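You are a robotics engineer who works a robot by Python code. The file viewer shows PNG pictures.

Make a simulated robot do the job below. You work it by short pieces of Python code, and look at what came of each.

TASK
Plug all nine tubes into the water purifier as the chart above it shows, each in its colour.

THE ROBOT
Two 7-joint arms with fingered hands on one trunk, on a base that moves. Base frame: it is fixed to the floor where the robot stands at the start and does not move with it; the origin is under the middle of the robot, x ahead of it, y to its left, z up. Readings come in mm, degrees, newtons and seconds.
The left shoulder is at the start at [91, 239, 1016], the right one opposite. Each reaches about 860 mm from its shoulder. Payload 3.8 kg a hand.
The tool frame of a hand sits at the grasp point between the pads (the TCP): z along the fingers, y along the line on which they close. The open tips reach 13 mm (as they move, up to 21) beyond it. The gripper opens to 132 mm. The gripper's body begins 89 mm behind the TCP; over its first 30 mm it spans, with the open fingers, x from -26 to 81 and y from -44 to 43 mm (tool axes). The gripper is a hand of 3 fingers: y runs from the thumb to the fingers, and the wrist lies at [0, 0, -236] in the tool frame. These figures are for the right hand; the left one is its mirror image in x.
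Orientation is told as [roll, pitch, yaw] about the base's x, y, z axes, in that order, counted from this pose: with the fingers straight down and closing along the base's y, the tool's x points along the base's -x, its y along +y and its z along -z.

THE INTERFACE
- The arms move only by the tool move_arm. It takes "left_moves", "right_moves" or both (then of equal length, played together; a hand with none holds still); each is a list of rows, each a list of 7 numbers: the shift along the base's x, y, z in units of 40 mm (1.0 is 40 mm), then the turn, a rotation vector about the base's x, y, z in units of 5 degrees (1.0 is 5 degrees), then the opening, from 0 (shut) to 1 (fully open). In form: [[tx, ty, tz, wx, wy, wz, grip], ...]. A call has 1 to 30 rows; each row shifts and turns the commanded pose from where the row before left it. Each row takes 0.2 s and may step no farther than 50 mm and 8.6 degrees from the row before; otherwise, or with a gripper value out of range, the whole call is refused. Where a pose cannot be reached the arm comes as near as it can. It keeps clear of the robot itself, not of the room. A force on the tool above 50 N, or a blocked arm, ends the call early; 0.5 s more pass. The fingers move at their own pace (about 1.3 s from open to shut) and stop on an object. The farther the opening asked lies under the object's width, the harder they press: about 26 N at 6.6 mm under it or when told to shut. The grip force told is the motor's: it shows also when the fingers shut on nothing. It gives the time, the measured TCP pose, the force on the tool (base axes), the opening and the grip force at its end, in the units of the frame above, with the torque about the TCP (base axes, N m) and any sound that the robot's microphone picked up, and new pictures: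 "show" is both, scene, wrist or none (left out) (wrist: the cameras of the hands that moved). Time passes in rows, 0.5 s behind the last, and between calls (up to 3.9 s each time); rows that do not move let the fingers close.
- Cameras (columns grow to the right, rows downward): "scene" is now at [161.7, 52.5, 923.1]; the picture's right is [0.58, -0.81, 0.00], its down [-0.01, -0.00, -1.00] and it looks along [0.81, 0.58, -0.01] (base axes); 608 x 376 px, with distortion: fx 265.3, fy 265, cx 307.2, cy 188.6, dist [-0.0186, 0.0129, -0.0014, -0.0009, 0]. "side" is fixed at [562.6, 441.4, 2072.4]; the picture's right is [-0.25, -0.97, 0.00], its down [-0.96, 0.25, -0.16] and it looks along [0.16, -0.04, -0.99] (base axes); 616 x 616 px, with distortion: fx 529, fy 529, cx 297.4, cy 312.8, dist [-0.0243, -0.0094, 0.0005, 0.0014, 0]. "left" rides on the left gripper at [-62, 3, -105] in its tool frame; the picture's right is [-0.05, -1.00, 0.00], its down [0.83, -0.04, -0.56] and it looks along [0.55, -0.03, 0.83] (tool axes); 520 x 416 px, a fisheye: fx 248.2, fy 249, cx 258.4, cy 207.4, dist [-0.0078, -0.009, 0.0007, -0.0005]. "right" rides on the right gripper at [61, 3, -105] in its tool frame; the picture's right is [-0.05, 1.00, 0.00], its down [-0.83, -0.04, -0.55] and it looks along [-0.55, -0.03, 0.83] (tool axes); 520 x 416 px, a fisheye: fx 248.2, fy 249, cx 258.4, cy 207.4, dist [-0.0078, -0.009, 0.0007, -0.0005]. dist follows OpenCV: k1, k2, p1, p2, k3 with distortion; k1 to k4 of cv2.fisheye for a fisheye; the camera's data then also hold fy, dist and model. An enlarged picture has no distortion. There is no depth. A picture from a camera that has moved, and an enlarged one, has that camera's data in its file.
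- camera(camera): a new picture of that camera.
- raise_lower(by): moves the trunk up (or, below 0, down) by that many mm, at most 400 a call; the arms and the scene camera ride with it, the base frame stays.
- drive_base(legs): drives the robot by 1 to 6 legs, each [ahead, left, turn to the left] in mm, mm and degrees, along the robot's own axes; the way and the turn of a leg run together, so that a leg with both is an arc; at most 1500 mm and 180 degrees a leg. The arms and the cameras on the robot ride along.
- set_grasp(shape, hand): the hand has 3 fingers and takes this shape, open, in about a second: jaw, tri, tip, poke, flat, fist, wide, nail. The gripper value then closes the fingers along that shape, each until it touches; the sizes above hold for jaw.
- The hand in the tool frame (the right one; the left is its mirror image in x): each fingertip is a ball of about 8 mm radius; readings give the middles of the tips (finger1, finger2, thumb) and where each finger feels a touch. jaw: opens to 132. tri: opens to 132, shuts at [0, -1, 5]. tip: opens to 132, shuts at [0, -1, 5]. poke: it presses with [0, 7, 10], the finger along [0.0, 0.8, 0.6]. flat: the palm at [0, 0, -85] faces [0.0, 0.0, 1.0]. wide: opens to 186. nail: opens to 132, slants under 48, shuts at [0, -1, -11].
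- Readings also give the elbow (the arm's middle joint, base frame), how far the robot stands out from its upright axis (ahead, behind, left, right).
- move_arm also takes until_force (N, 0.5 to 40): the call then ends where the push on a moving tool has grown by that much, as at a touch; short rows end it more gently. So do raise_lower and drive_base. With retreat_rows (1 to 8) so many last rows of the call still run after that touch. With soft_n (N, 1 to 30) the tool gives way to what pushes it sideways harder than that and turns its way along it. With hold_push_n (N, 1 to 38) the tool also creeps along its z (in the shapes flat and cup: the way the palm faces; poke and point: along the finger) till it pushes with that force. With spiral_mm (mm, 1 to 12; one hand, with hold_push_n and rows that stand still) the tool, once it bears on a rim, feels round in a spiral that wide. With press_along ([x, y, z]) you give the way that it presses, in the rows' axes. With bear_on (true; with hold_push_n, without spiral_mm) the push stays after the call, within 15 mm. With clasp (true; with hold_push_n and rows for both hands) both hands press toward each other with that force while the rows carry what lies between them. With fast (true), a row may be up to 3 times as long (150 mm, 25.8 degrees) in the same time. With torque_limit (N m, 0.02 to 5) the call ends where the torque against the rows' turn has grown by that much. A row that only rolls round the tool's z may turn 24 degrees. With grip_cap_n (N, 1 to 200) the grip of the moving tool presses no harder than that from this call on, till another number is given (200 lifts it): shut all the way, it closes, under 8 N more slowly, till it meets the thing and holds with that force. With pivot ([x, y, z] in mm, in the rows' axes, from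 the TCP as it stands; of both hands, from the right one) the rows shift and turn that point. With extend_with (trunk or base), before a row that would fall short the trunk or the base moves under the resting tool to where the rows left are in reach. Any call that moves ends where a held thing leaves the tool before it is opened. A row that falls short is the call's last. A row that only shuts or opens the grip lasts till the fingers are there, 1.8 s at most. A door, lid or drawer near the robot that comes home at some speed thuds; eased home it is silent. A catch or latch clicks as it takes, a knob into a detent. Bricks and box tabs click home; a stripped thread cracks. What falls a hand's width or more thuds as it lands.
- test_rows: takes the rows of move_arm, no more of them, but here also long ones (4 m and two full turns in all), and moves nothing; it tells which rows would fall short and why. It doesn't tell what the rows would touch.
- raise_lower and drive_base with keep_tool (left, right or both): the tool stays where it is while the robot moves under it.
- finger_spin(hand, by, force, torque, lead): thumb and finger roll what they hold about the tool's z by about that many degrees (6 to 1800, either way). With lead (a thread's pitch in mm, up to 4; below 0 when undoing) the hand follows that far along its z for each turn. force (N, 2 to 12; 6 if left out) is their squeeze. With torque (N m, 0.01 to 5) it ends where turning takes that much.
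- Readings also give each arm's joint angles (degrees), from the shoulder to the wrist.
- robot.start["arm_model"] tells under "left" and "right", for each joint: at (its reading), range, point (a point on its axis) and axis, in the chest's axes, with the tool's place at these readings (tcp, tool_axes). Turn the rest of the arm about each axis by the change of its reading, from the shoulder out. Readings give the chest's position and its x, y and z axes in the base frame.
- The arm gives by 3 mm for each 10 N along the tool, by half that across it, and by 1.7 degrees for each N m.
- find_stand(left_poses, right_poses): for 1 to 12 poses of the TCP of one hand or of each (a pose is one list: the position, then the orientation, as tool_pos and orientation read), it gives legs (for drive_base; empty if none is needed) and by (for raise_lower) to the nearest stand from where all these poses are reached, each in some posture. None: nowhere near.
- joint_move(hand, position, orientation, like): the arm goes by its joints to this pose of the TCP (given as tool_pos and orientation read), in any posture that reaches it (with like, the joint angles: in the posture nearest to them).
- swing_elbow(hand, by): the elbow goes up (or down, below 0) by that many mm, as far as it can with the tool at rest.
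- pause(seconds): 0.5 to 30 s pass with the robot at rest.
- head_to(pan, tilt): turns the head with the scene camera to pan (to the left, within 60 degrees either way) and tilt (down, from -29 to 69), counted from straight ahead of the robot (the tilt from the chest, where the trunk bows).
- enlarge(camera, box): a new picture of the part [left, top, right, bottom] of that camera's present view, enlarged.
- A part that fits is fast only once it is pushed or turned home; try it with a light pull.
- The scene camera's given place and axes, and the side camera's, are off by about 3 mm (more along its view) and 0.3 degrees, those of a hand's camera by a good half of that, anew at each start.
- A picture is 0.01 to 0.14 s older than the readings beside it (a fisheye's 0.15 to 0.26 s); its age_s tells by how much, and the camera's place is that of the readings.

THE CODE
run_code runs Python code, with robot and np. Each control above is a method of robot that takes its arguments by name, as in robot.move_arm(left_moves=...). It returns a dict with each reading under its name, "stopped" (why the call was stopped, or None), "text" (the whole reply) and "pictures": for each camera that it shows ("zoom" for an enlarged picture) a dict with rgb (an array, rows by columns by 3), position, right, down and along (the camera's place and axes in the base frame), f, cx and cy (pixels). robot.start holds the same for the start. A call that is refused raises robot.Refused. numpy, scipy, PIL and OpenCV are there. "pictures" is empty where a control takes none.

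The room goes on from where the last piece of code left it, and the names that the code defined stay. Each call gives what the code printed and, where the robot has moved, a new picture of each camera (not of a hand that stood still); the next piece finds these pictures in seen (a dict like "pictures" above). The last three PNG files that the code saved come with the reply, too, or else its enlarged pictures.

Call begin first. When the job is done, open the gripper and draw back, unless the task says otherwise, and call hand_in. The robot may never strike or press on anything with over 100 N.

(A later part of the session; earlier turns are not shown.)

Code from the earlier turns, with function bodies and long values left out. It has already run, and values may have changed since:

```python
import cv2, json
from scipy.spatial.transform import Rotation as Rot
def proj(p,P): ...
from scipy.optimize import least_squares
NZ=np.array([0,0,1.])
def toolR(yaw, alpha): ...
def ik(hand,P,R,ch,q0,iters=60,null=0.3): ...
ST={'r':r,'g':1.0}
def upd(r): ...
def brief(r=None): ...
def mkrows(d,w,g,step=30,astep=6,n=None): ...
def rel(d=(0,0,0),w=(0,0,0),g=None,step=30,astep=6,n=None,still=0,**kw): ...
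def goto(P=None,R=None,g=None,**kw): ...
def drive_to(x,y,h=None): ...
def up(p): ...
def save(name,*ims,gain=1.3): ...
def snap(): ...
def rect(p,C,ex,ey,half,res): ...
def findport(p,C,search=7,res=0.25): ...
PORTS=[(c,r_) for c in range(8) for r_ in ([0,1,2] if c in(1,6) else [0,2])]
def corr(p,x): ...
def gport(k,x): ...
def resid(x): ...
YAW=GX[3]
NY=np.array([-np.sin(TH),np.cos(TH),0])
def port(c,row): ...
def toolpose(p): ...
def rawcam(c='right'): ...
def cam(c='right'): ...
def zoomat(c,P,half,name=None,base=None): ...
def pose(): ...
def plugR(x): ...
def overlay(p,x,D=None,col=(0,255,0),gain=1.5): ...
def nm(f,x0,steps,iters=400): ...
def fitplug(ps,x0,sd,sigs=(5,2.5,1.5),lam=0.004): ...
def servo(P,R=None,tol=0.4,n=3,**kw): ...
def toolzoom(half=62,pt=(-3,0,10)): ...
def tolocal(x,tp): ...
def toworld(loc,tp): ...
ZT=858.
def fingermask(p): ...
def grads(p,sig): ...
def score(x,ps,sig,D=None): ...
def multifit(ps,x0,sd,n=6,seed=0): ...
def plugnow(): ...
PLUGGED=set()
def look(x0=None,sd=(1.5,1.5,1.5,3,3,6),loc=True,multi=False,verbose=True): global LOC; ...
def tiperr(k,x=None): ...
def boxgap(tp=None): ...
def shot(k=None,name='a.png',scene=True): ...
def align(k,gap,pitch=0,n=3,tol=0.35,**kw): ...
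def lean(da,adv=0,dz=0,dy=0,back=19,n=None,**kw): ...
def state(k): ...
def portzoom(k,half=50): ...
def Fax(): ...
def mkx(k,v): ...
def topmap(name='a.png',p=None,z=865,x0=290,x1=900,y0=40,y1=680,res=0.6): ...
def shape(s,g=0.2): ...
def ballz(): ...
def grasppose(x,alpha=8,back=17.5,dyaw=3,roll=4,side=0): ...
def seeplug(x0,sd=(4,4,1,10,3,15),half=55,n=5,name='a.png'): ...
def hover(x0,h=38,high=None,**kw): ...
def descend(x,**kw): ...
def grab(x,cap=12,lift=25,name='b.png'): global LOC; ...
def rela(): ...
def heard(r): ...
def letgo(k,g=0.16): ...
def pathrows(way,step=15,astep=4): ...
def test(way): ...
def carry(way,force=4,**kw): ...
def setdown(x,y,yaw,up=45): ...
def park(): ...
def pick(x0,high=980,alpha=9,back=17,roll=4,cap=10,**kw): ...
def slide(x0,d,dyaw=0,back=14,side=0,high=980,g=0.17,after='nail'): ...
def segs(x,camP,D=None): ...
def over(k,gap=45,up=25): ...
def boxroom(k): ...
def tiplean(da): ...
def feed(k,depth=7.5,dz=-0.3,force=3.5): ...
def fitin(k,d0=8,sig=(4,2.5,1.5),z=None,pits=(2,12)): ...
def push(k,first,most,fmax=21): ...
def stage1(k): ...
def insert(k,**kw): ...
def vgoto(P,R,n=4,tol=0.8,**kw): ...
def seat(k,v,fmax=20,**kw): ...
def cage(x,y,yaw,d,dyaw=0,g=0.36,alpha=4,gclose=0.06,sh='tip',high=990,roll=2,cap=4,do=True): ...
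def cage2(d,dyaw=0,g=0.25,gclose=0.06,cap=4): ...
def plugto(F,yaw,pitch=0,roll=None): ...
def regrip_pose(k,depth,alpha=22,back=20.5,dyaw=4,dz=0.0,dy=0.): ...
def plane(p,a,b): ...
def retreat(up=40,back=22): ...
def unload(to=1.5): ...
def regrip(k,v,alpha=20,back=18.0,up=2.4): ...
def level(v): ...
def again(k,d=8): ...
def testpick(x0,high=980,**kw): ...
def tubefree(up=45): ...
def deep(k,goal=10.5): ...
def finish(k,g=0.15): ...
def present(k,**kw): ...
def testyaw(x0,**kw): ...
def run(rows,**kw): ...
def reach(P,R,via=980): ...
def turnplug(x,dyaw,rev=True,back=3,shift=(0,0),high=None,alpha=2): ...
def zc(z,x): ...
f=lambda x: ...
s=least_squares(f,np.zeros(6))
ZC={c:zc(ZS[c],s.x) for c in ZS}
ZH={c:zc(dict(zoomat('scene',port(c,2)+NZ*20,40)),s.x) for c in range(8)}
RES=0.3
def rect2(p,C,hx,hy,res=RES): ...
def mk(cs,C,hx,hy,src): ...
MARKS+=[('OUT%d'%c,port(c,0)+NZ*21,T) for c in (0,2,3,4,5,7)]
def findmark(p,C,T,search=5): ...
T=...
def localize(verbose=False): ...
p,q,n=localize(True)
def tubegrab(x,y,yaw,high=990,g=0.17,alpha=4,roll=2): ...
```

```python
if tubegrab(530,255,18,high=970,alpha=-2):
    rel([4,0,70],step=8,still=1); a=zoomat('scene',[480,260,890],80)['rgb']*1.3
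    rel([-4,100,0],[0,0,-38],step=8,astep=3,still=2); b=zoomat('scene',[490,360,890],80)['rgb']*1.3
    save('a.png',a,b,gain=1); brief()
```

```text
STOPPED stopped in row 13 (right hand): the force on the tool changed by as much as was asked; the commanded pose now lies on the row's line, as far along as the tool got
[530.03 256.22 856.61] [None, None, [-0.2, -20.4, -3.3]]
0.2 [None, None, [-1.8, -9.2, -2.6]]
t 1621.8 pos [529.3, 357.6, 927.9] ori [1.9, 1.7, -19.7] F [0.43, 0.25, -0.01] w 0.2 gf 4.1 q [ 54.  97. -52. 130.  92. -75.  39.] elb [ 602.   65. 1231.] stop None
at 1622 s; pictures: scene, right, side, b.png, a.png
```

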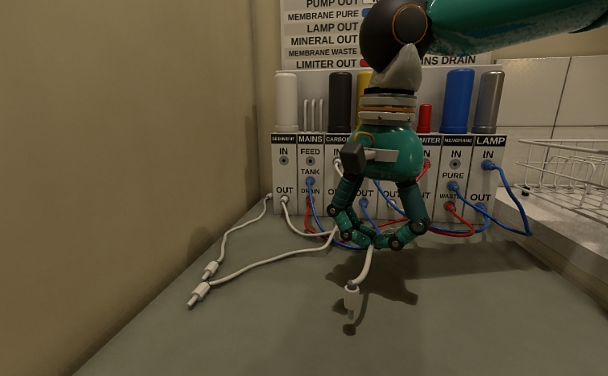

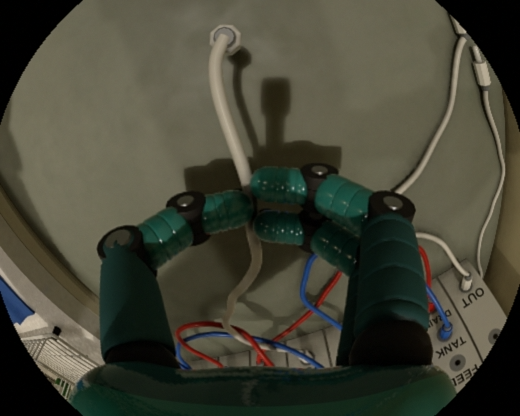

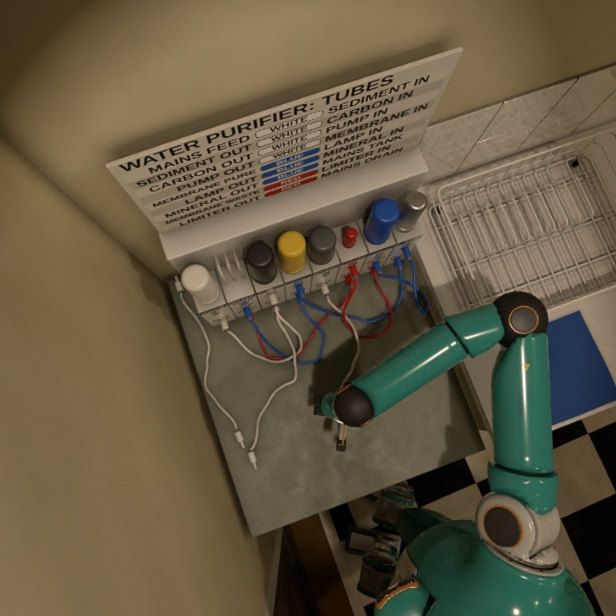

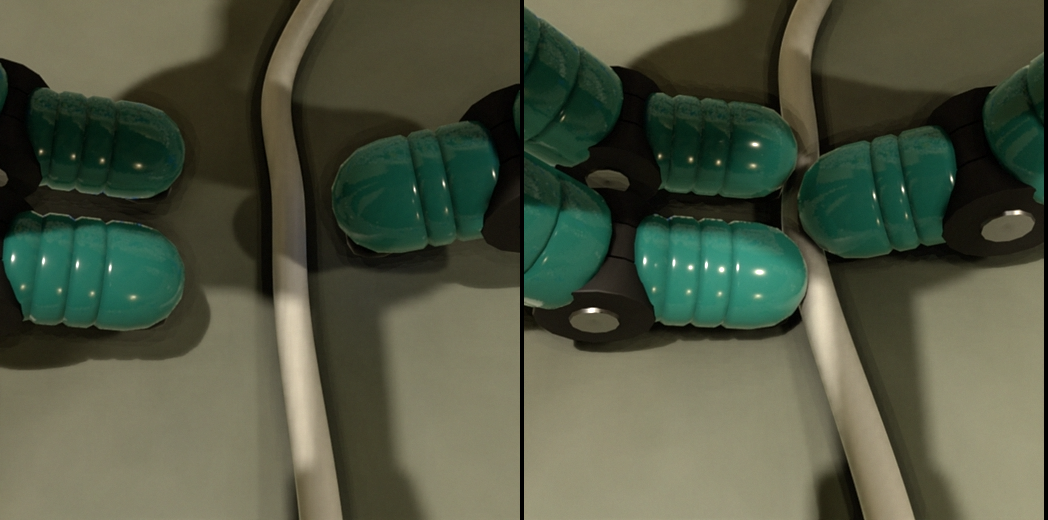

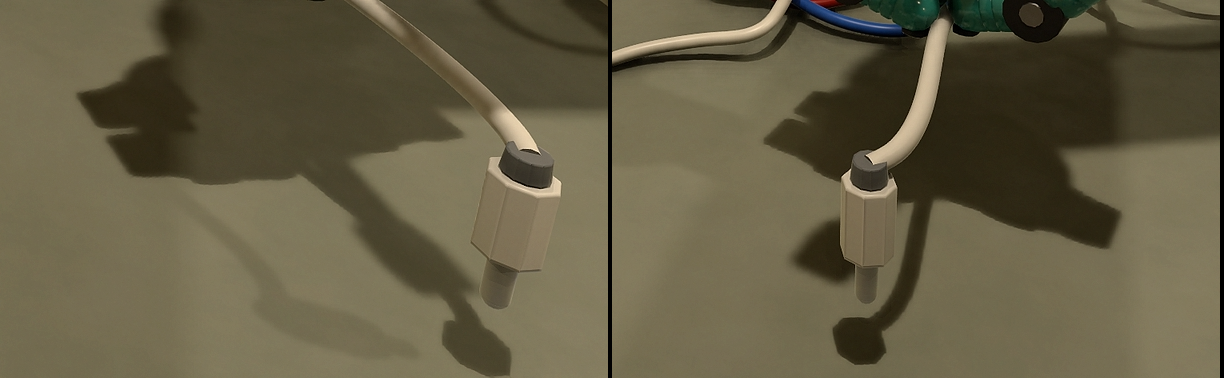

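```python
rel([-8,14,0],[0,0,-4],step=6); rel([2,-1,-16],step=5); rel([22,-15,-20],step=4); r=rel([9,-7,-25],step=4); r=rel([0,0,-14],n=7,until_force=2)
a=zoomat('scene',[490,360,870],80)['rgb']*1.3
rel(g=0.17,still=1); rel([0,0,45],step=15); save('a.png',a,gain=1); park(); topmap('c.png')
```

```text
STOPPED stopped in row 6 (right hand): the force on the tool changed by as much as was asked; the commanded pose now lies on the row's line, as far along as the tool got
at 1636 s; pictures: scene, right, side, a.png, c.png
```

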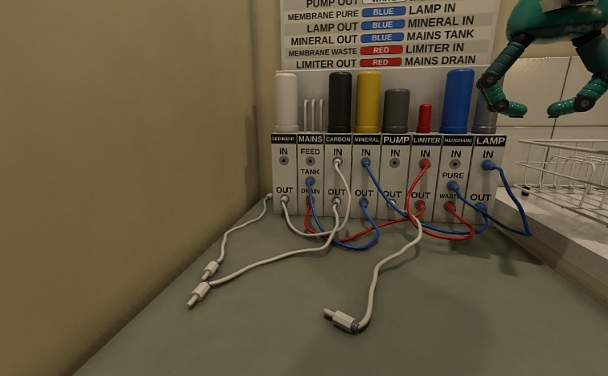

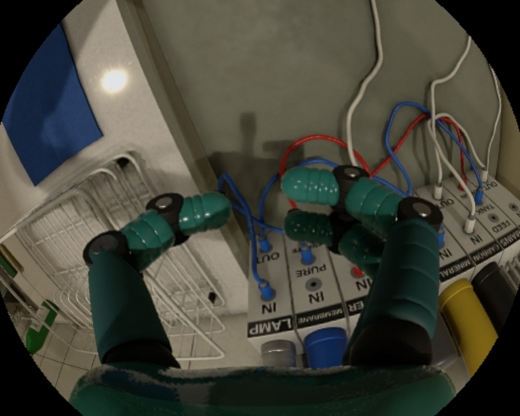

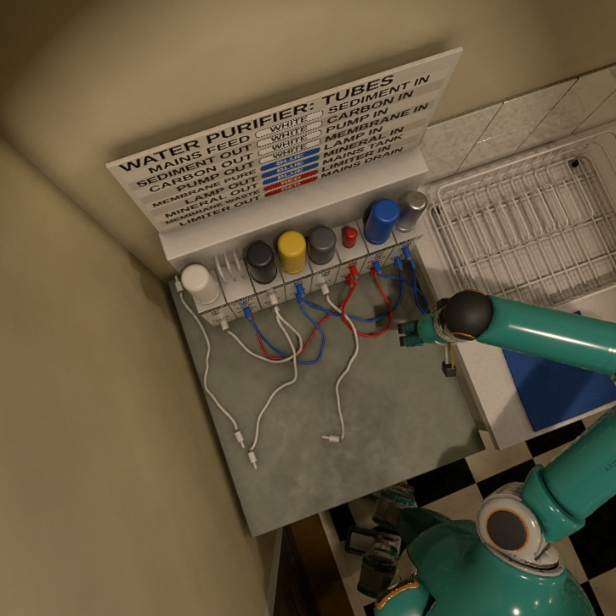

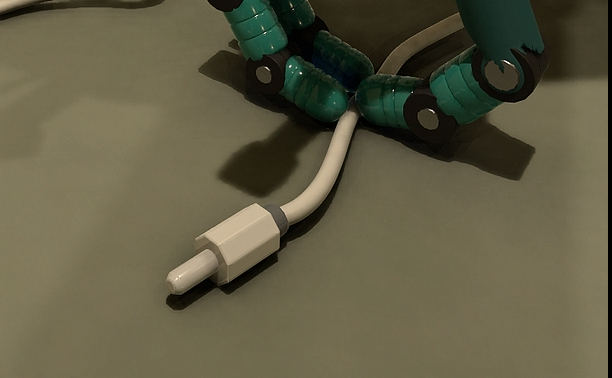

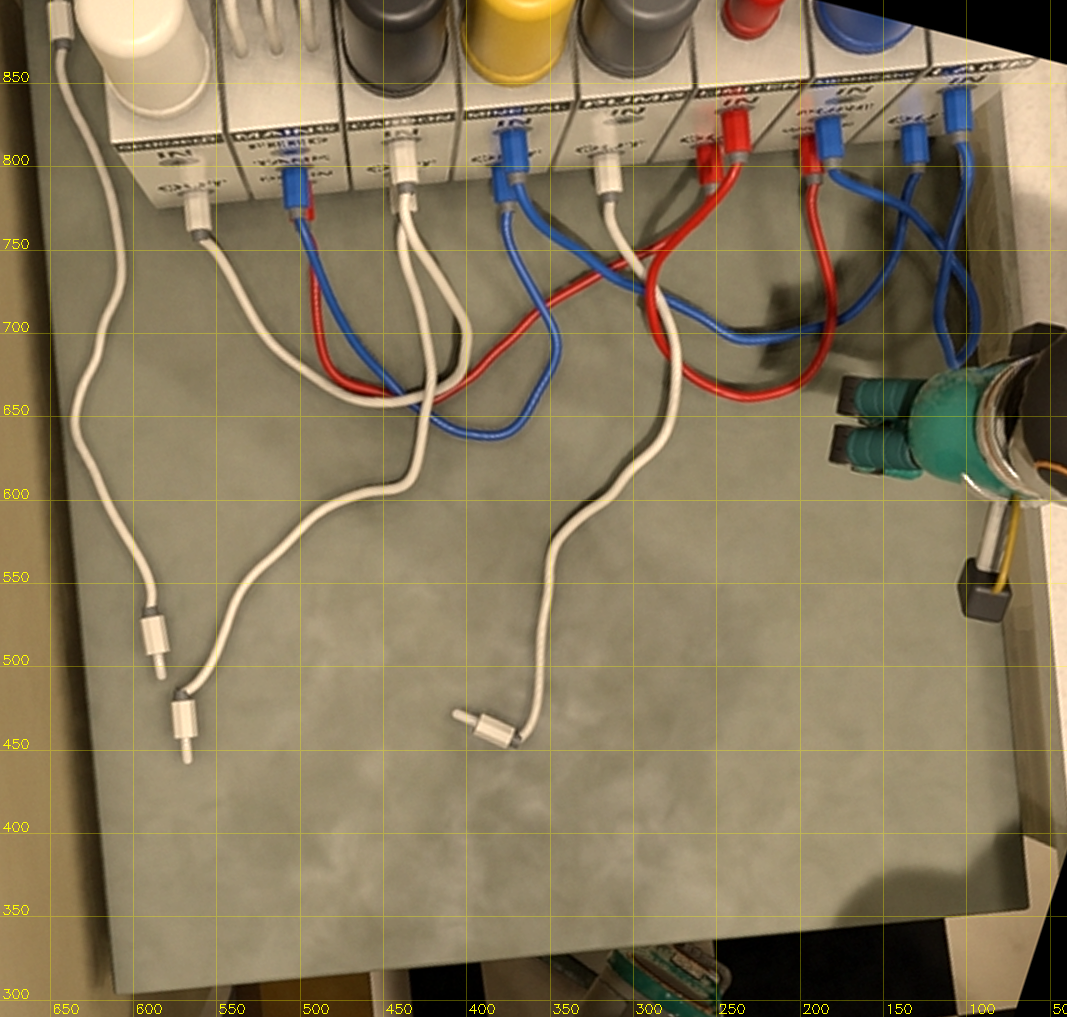

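```python
goto([540,400,1010],toolR(50,5)); rel(g=0.19)
x=hover([467,394,865,66,0,0],high=960,alpha=2,back=3,roll=0,dyaw=0)
if score(x,[ST['z']],1.5)>0.45:
    y=turnplug(x,72,rev=False,alpha=1); print(y)
    y[3]-=8; x=seeplug(y,sd=(5,5,1,10,3,20),n=6); brief()
```

```text
seen [468.56 390.76 865.24  65.88   0.18  -7.17] [np.float64(0.71), np.float64(0.71), np.float64(0.71), np.float64(0.64), np.float64(0.64)]
STOPPED stopped in row 11 (right hand): the force on the tool changed by as much as was asked; the commanded pose now lies on the row's line, as far along as the tool got
[1.09 0.79 1.59] [[15.9, 16.9, -3.0], None, None]
[435.2  383.74 865.24 137.88   0.     0.  ]
seen [438.79 381.17 867.17 128.99   0.09  -9.44] [np.float64(0.63), np.float64(0.63), np.float64(0.63), np.float64(0.63), np.float64(0.63), np.float64(0.62)]
t 1654.4 pos [438.1, 384.1, 903.5] ori [-0.2, -1.0, 137.8] F [-0.2, -0.4, -0.4] w 24.2 gf 0.0 q [ 62.  80. -60. 138.  83. -82. -96.] elb [ 617.  139. 1178.] stop None
at 1654 s; pictures: scene, right, side, b.png, a.png
```

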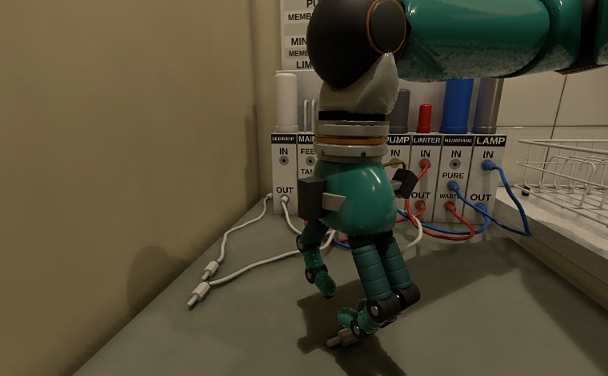

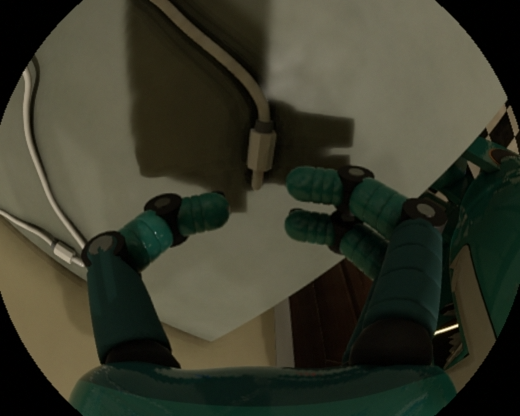

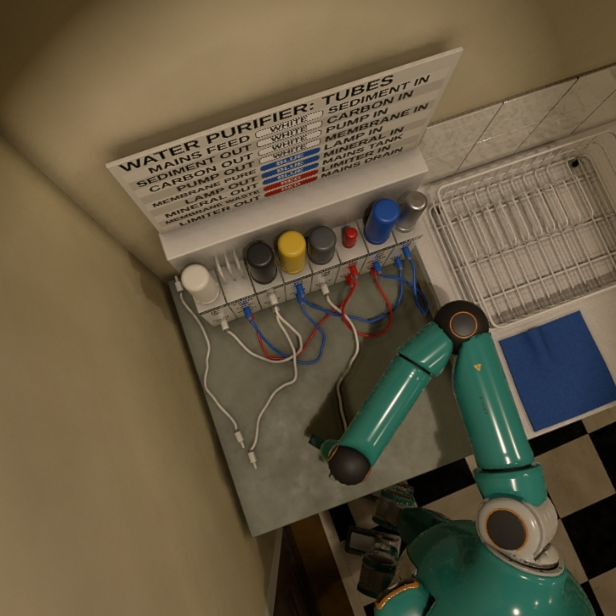

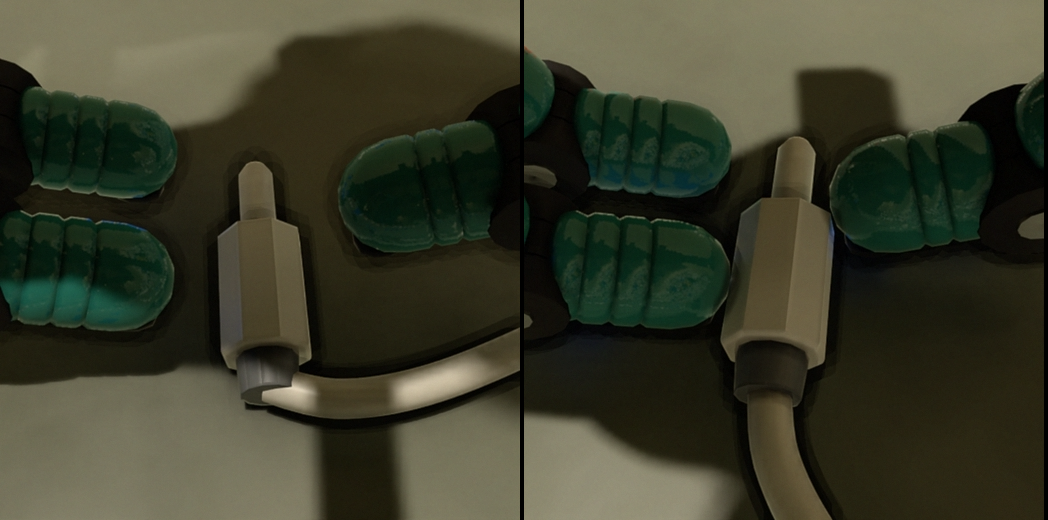

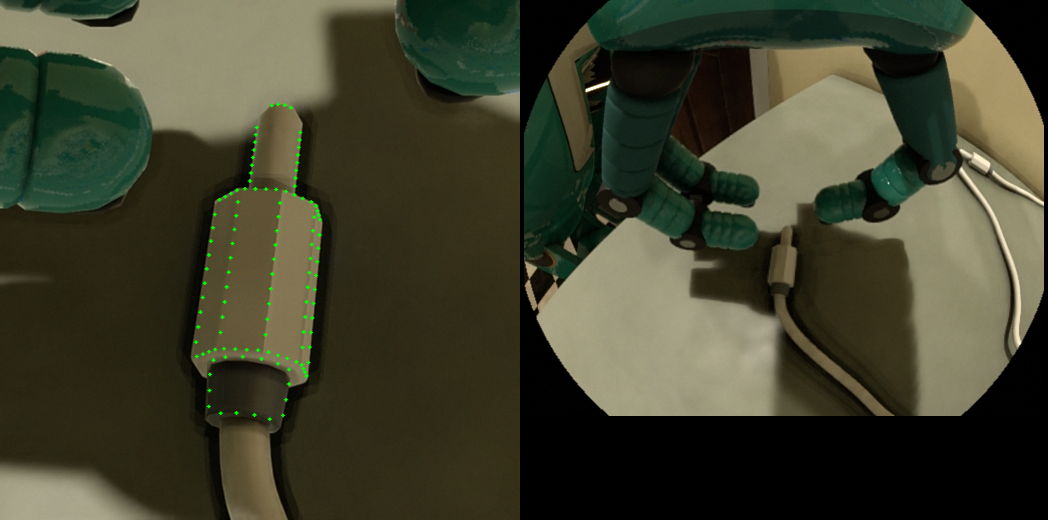

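```python
x0=x.copy(); x0[2]=865
xp=pick(x0,high=None,alpha=11,back=18,roll=4); brief()
```

```text
seen [438.36 379.98 865.03 128.72  -0.86  -6.97] [np.float64(0.64), np.float64(0.64), np.float64(0.64), np.float64(0.64), np.float64(0.64)]
seen [438.78 380.74 865.49 128.19  -0.41  -9.38] [np.float64(0.64), np.float64(0.64)]
STOPPED stopped in row 6 (right hand): the force on the tool changed by as much as was asked; the commanded pose now lies on the row's line, as far along as the tool got
down: off [-0.02 -0.17  0.47] [[16.6, 14.9, -2.8], None, [5.0, -22.7, -3.6]]
w 9.8 gf 10.1 [[12.5, 10.8, -12.0], [-11.7, 12.2, -10.7], [-0.4, -15.9, -11.7]] [[13.8, 5.2, -6.3], [-10.6, 5.3, -9.4], [-0.2, -8.4, -10.0]]
plug [438.38 380.87 865.8  126.39  -0.33 -11.52] score 0.58 loc [-17.15  -1.64  -3.8 ] rel alpha 10.7 rel yaw -5.0
w 9.1 [[10.2, 4.7, -11.7], [-10.2, 5.6, -8.8], [0.2, -8.6, -11.1]] None
plug [439.18 380.68 889.95 125.7   -1.62 -11.98] score 0.53 loc [-16.77  -1.89  -4.22] rel alpha 12.1 rel yaw -5.7
t 1662.3 pos [447.6, 366.9, 881.7] ori [4.0, -10.9, 130.4] F [0.2, 0.8, -0.4] w 9.1 gf 6.5 q [  52.   90.  -58.  136.   87.  -65. -103.] elb [ 607.   85. 1193.] stop None
   > right_touch: [[10.2, 4.7, -11.7], [-10.2, 5.6, -8.8], [0.2, -8.6, -11.1]]
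at 1662 s; pictures: scene, right, side, a.png, b.png
```

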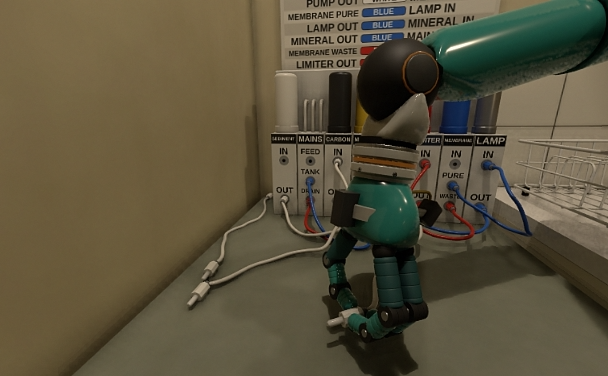

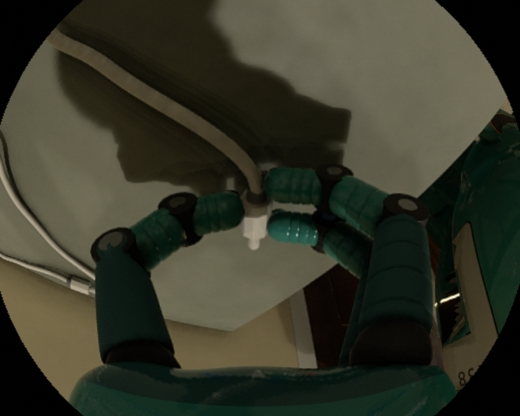

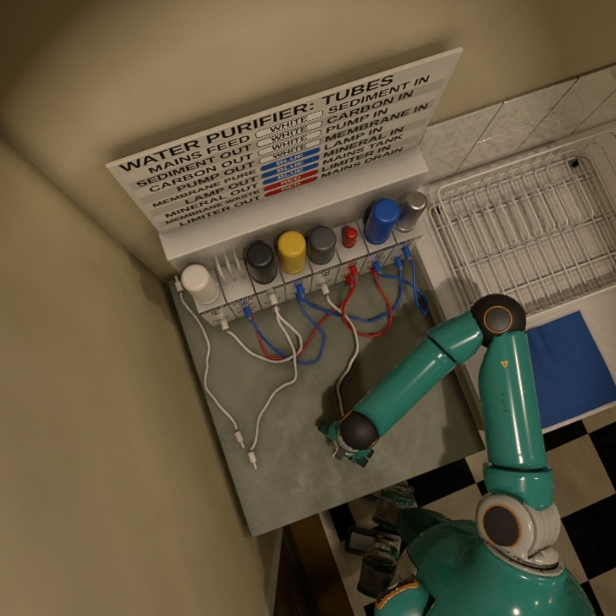

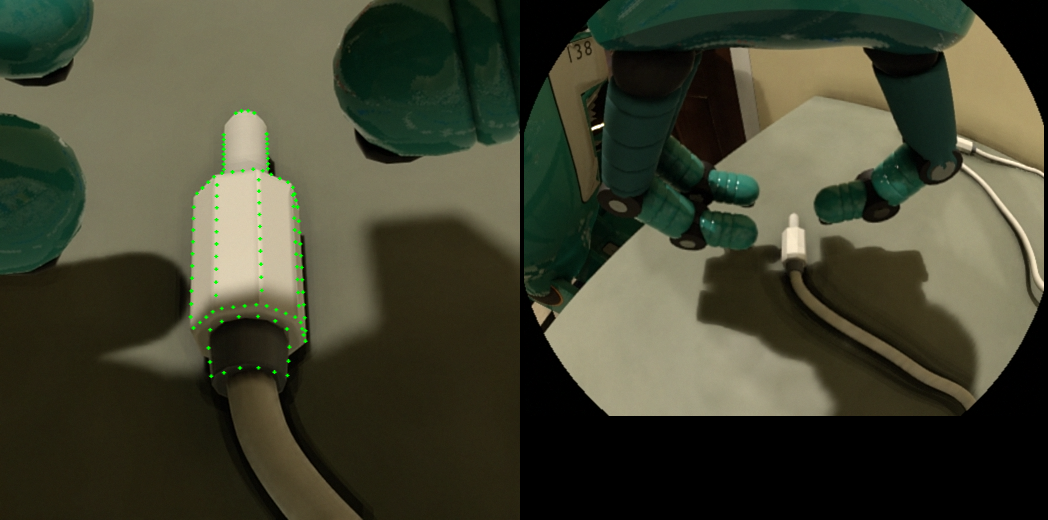

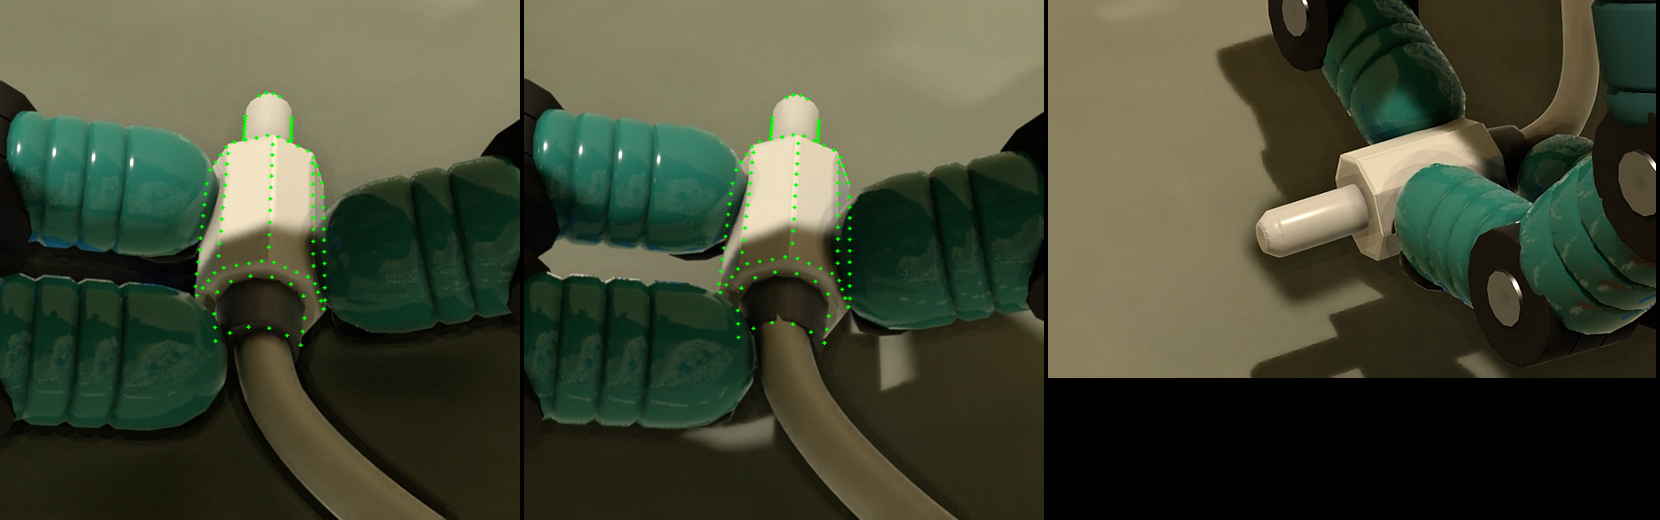

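```python
k=(6,2)
carry([[485,372,930,120],[550,320,975,100],[620,255,1015,60],[700,205,1030,20],over(k,gap=45,up=22)],step=12)
present(k,want=11); brief(); print(ST['nloc'])
```

```text
carried to [ 769.79  195.11 1008.55    5.59   -0.    -16.63] w 8.6 q [ 35. 129. -54. 106. 112. -54. -44.] None
tip [-21.48  -0.39   0.28] yaw,pitch [6.08 1.59] box 26.7 F [-0.2, -0.3, -0.1]
tip [-5.8   0.29  0.27] yaw,pitch [6.06 0.5 ] box 10.6 F [0.1, 0.0, -1.0]
tip [-4.17  0.67  0.46] yaw,pitch [6.27 1.5 ] box 8.9 F [0.2, 0.5, 0.8]
tip [-2.15  0.24 -0.45] yaw,pitch [ 6.68 -0.08] box 7.8 F [-0.3, 0.1, 0.2]
rel 12.1 [-17.24  -1.9   -3.27] 8.6 score 0.58
t 1682.2 pos [779.3, 194.8, 981.9] ori [-0.9, -12.0, 11.6] F [-0.3, 0.1, 0.2] w 8.6 gf 6.8 q [ 34. 123. -54. 100. 110. -54. -46.] elb [ 534.   -2. 1334.] stop None
   > right_touch: [[9.5, 5.3, -11.1], [-10.9, 4.2, -9.4], [0.6, -7.7, -11.5]]
7
at 1682 s; pictures: scene, right, side, a.png
```

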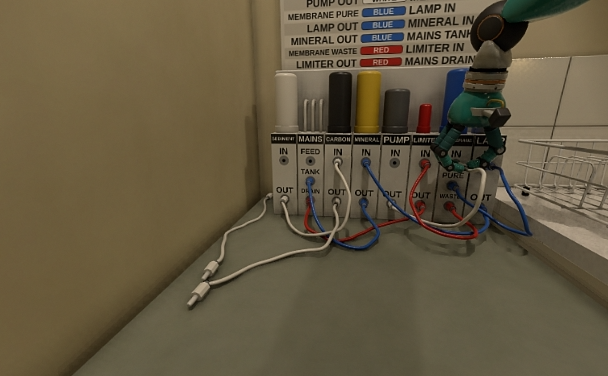

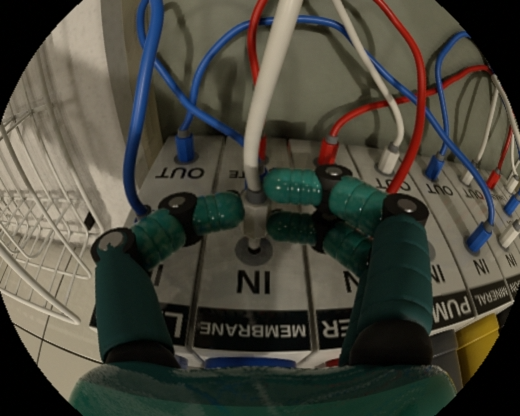

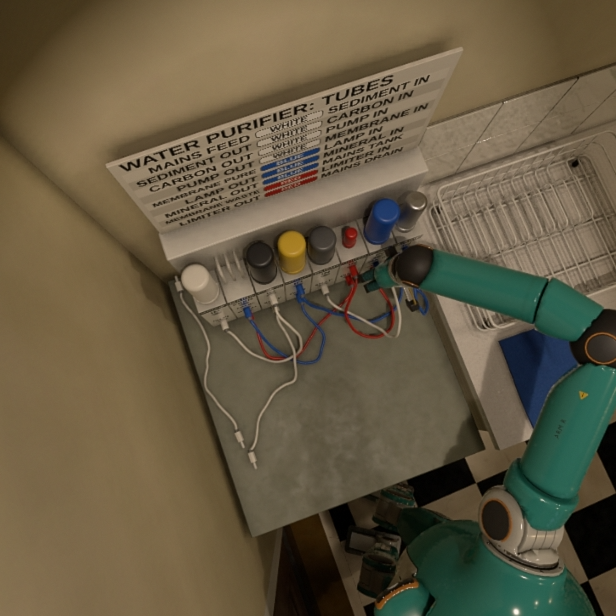

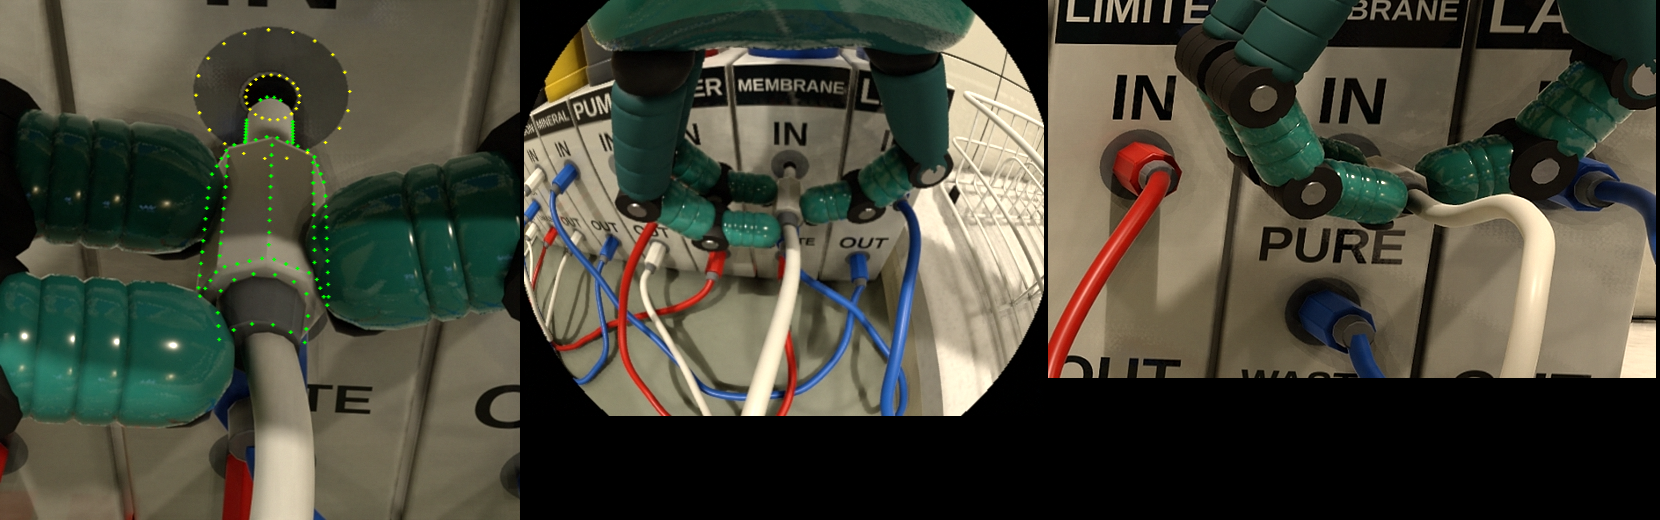

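```python
d=deep(k); print(ST['nloc'])
```

```text
STOPPED stopped in row 13 (right hand): the force on the tool changed by as much as was asked; the commanded pose now lies on the row's line, as far along as the tool got
tip [7.53 0.37 0.23] yaw,pitch [6.79 2.6 ] box -1.9 rel a 9.5 loc [-17.1   -1.49  -3.04] F [-2.34  0.73 -0.2 ] w 7.0 gf 10.3 []
tip [10.09  0.59  0.31] yaw,pitch [7.24 3.19] box -4.8 rel a 8.8 loc [-17.    -1.58  -3.19] F [-3.15 -0.08 -0.03] w 7.0 gf 9.9 []
tip [11.39  0.49  0.36] yaw,pitch [7.43 3.28] box -5.9 rel a 8.7 loc [-17.13  -1.36  -3.01] F [-4.67  0.64 -0.03] w 7.0 gf 9.9 []
[[11.3, 5.1, -11.1], [-9.6, 6.2, -8.1], [-1.1, -7.8, -10.8]]
10
at 1688 s; pictures: scene, right, side, a.png
```

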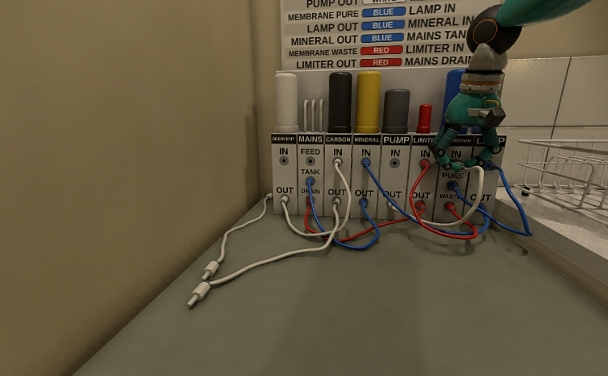

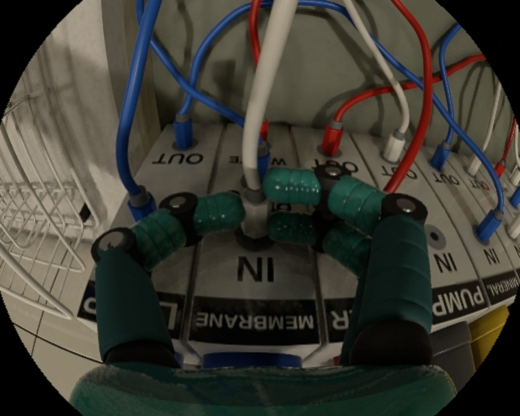

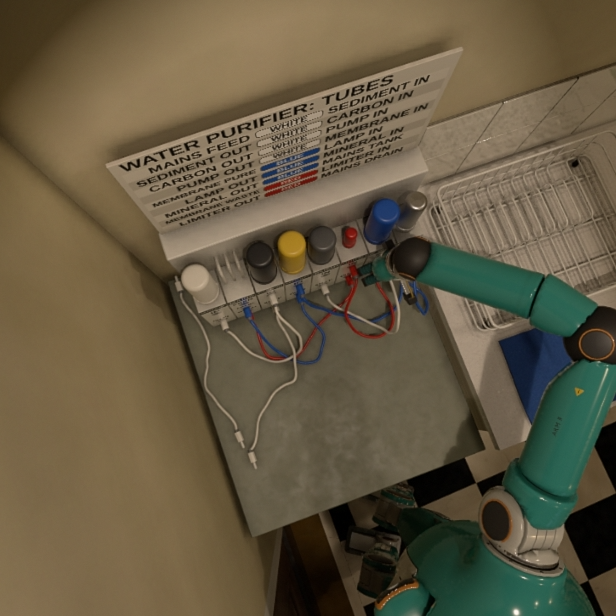

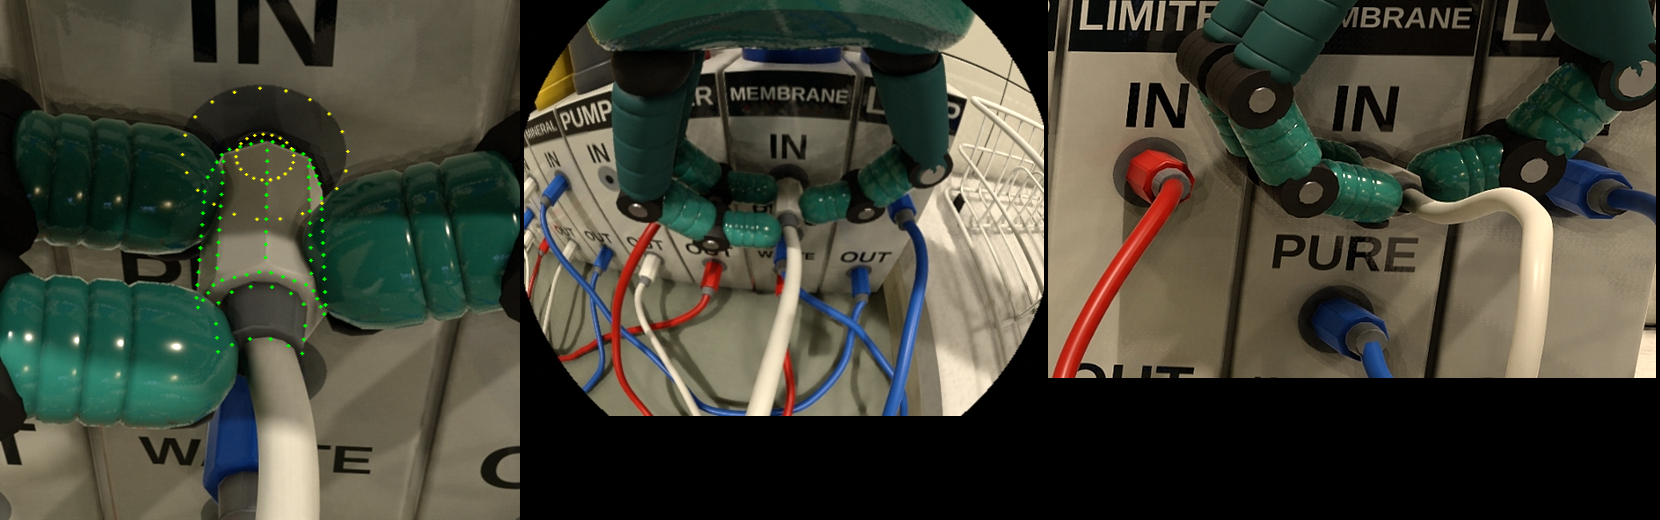

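```python
ok=finish(k); brief()
if ok: retreat(); park(); topmap('c.png')
```

```text
free in port [ 10.62   7.18   2.71 -20.46   0.16   0.16] 0.65
regrip err [-0.55  0.25 -0.42]
w 9.5 [[10.2, 4.6, -14.5], [-10.5, 7.1, -8.8], [0.1, -7.4, -12.3]]
gripped [11.11  5.8   0.6  27.27  0.11 -0.05] 0.54
7.4 [-10.77  -0.17   1.15] []
8.9 [-9.29 -0.16  0.57] []
10.4 [-10.94  -0.03   0.04] ['heard: snap']
home [-13.08  -0.52   0.29] []
pull [1.97 0.54 0.69] []
pull [ 4.97 -0.58 -0.05] []
final [15.77  5.5  -1.5  24.75  0.38  0.04] 0.65
True
t 1701.7 pos [798.7, 198.1, 980.5] ori [-0.1, -19.8, 9.6] F [1.25, 0.21, 0.35] w 22.3 gf 0.0 q [ 32. 125. -55. 103. 102. -45. -38.] elb [ 533.   -3. 1342.] stop None
at 1705 s; pictures: scene, right, side, a.png, b.png, c.png
```

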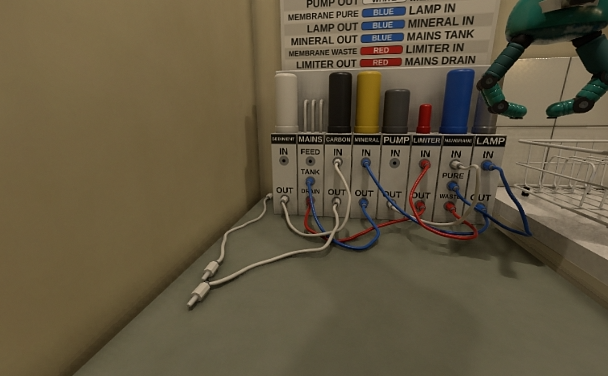

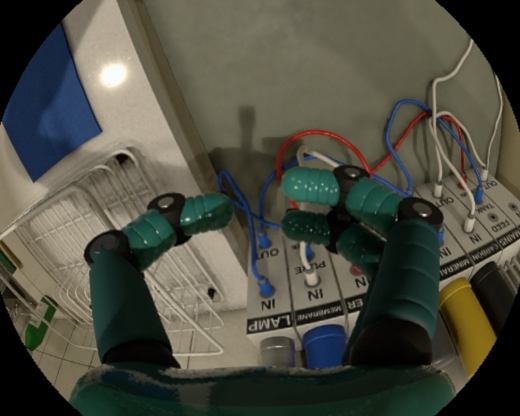

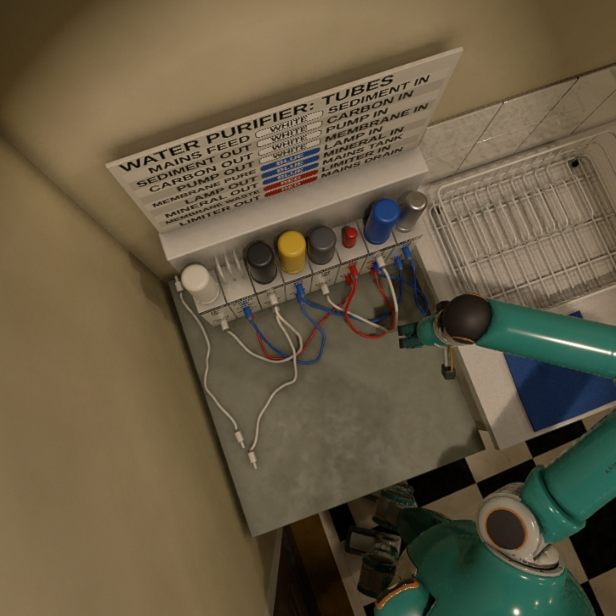

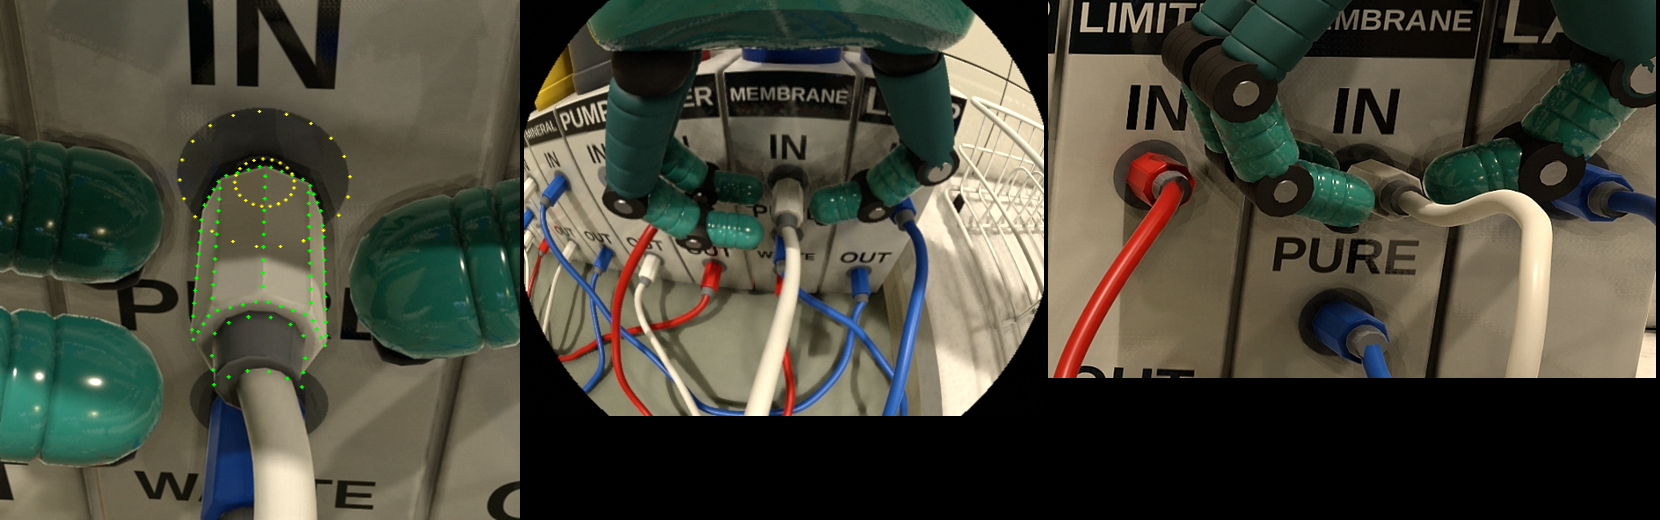

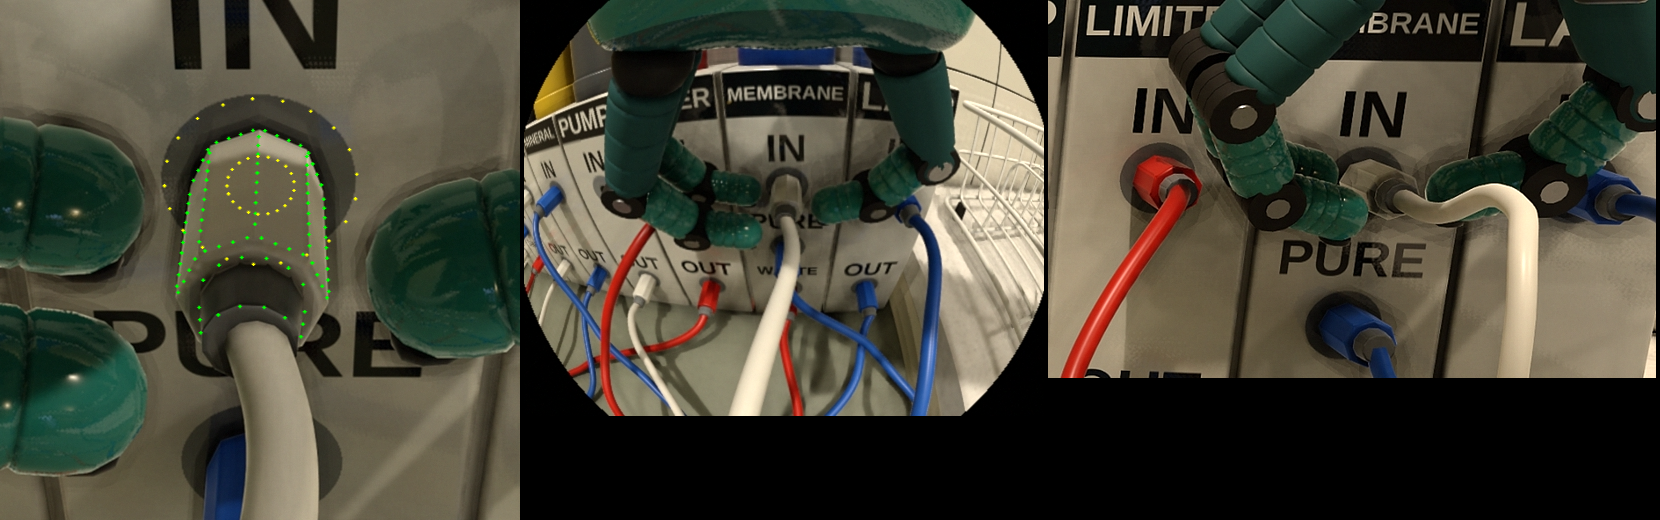

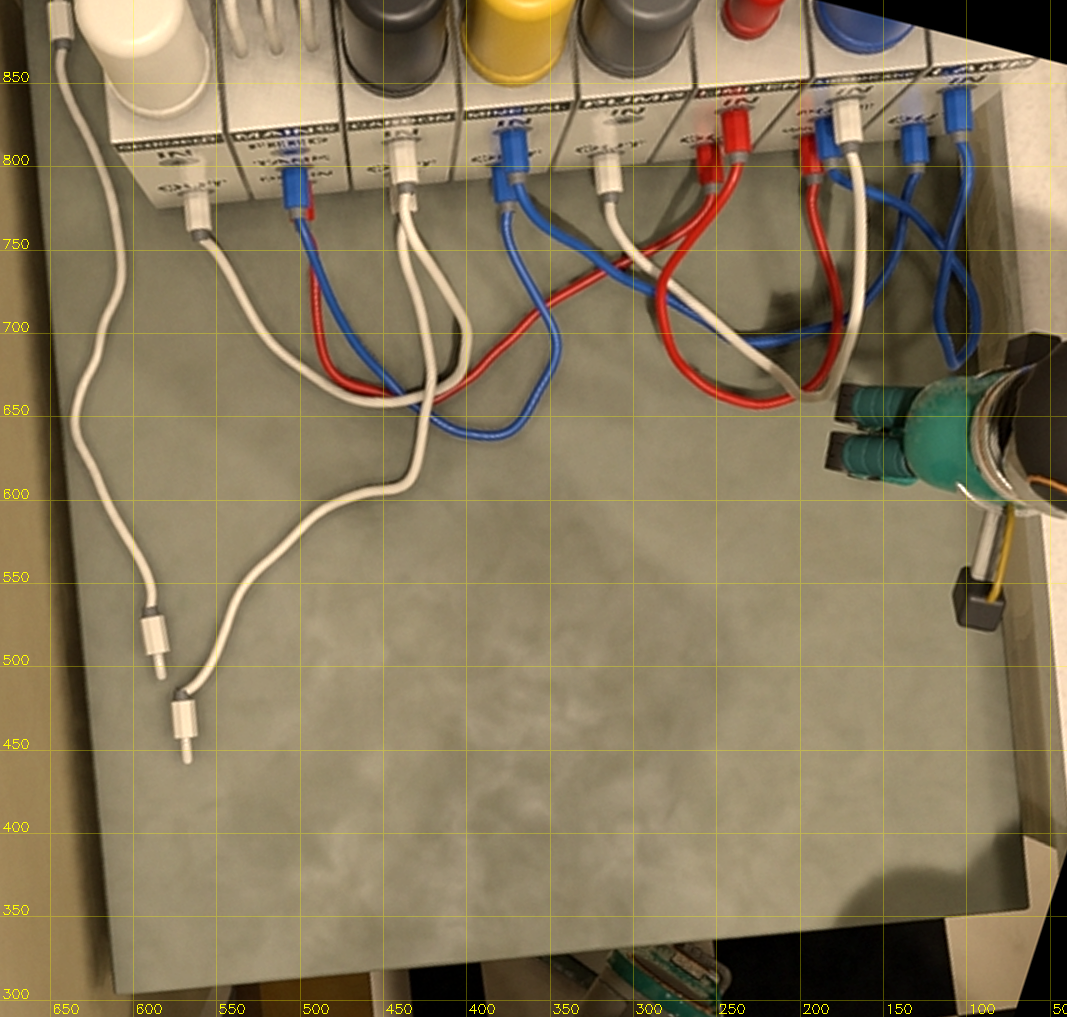

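```python
goto([560,450,1020],toolR(-30,3))
if tubegrab(556,527,-40,high=980,alpha=2):
    rel([0,0,6],n=2); rel([-22,-50,0],[0,0,18],step=6,astep=3,until_force=5); rel([-8,-55,0],[0,0,18],step=6,astep=3,until_force=5)
    a=zoomat('scene',[480,440,870],90)['rgb']*1.3; save('a.png',a,gain=1); tubefree()
park(); topmap('c.png')
```

```text
STOPPED stopped in row 12 (right hand): the force on the tool changed by as much as was asked; the commanded pose now lies on the row's line, as far along as the tool got
[556.2  528.31 857.14] [None, None, [0.1, -20.7, -3.9]]
0.1 [[14.0, 1.9, -2.0], None, [-0.4, -11.2, -2.3]]
STOPPED stopped in row 5 (right hand): the force on the tool changed by as much as was asked; the commanded pose now lies on the row's line, as far along as the tool got
at 1734 s; pictures: scene, side, b.png, a.png, c.png
```

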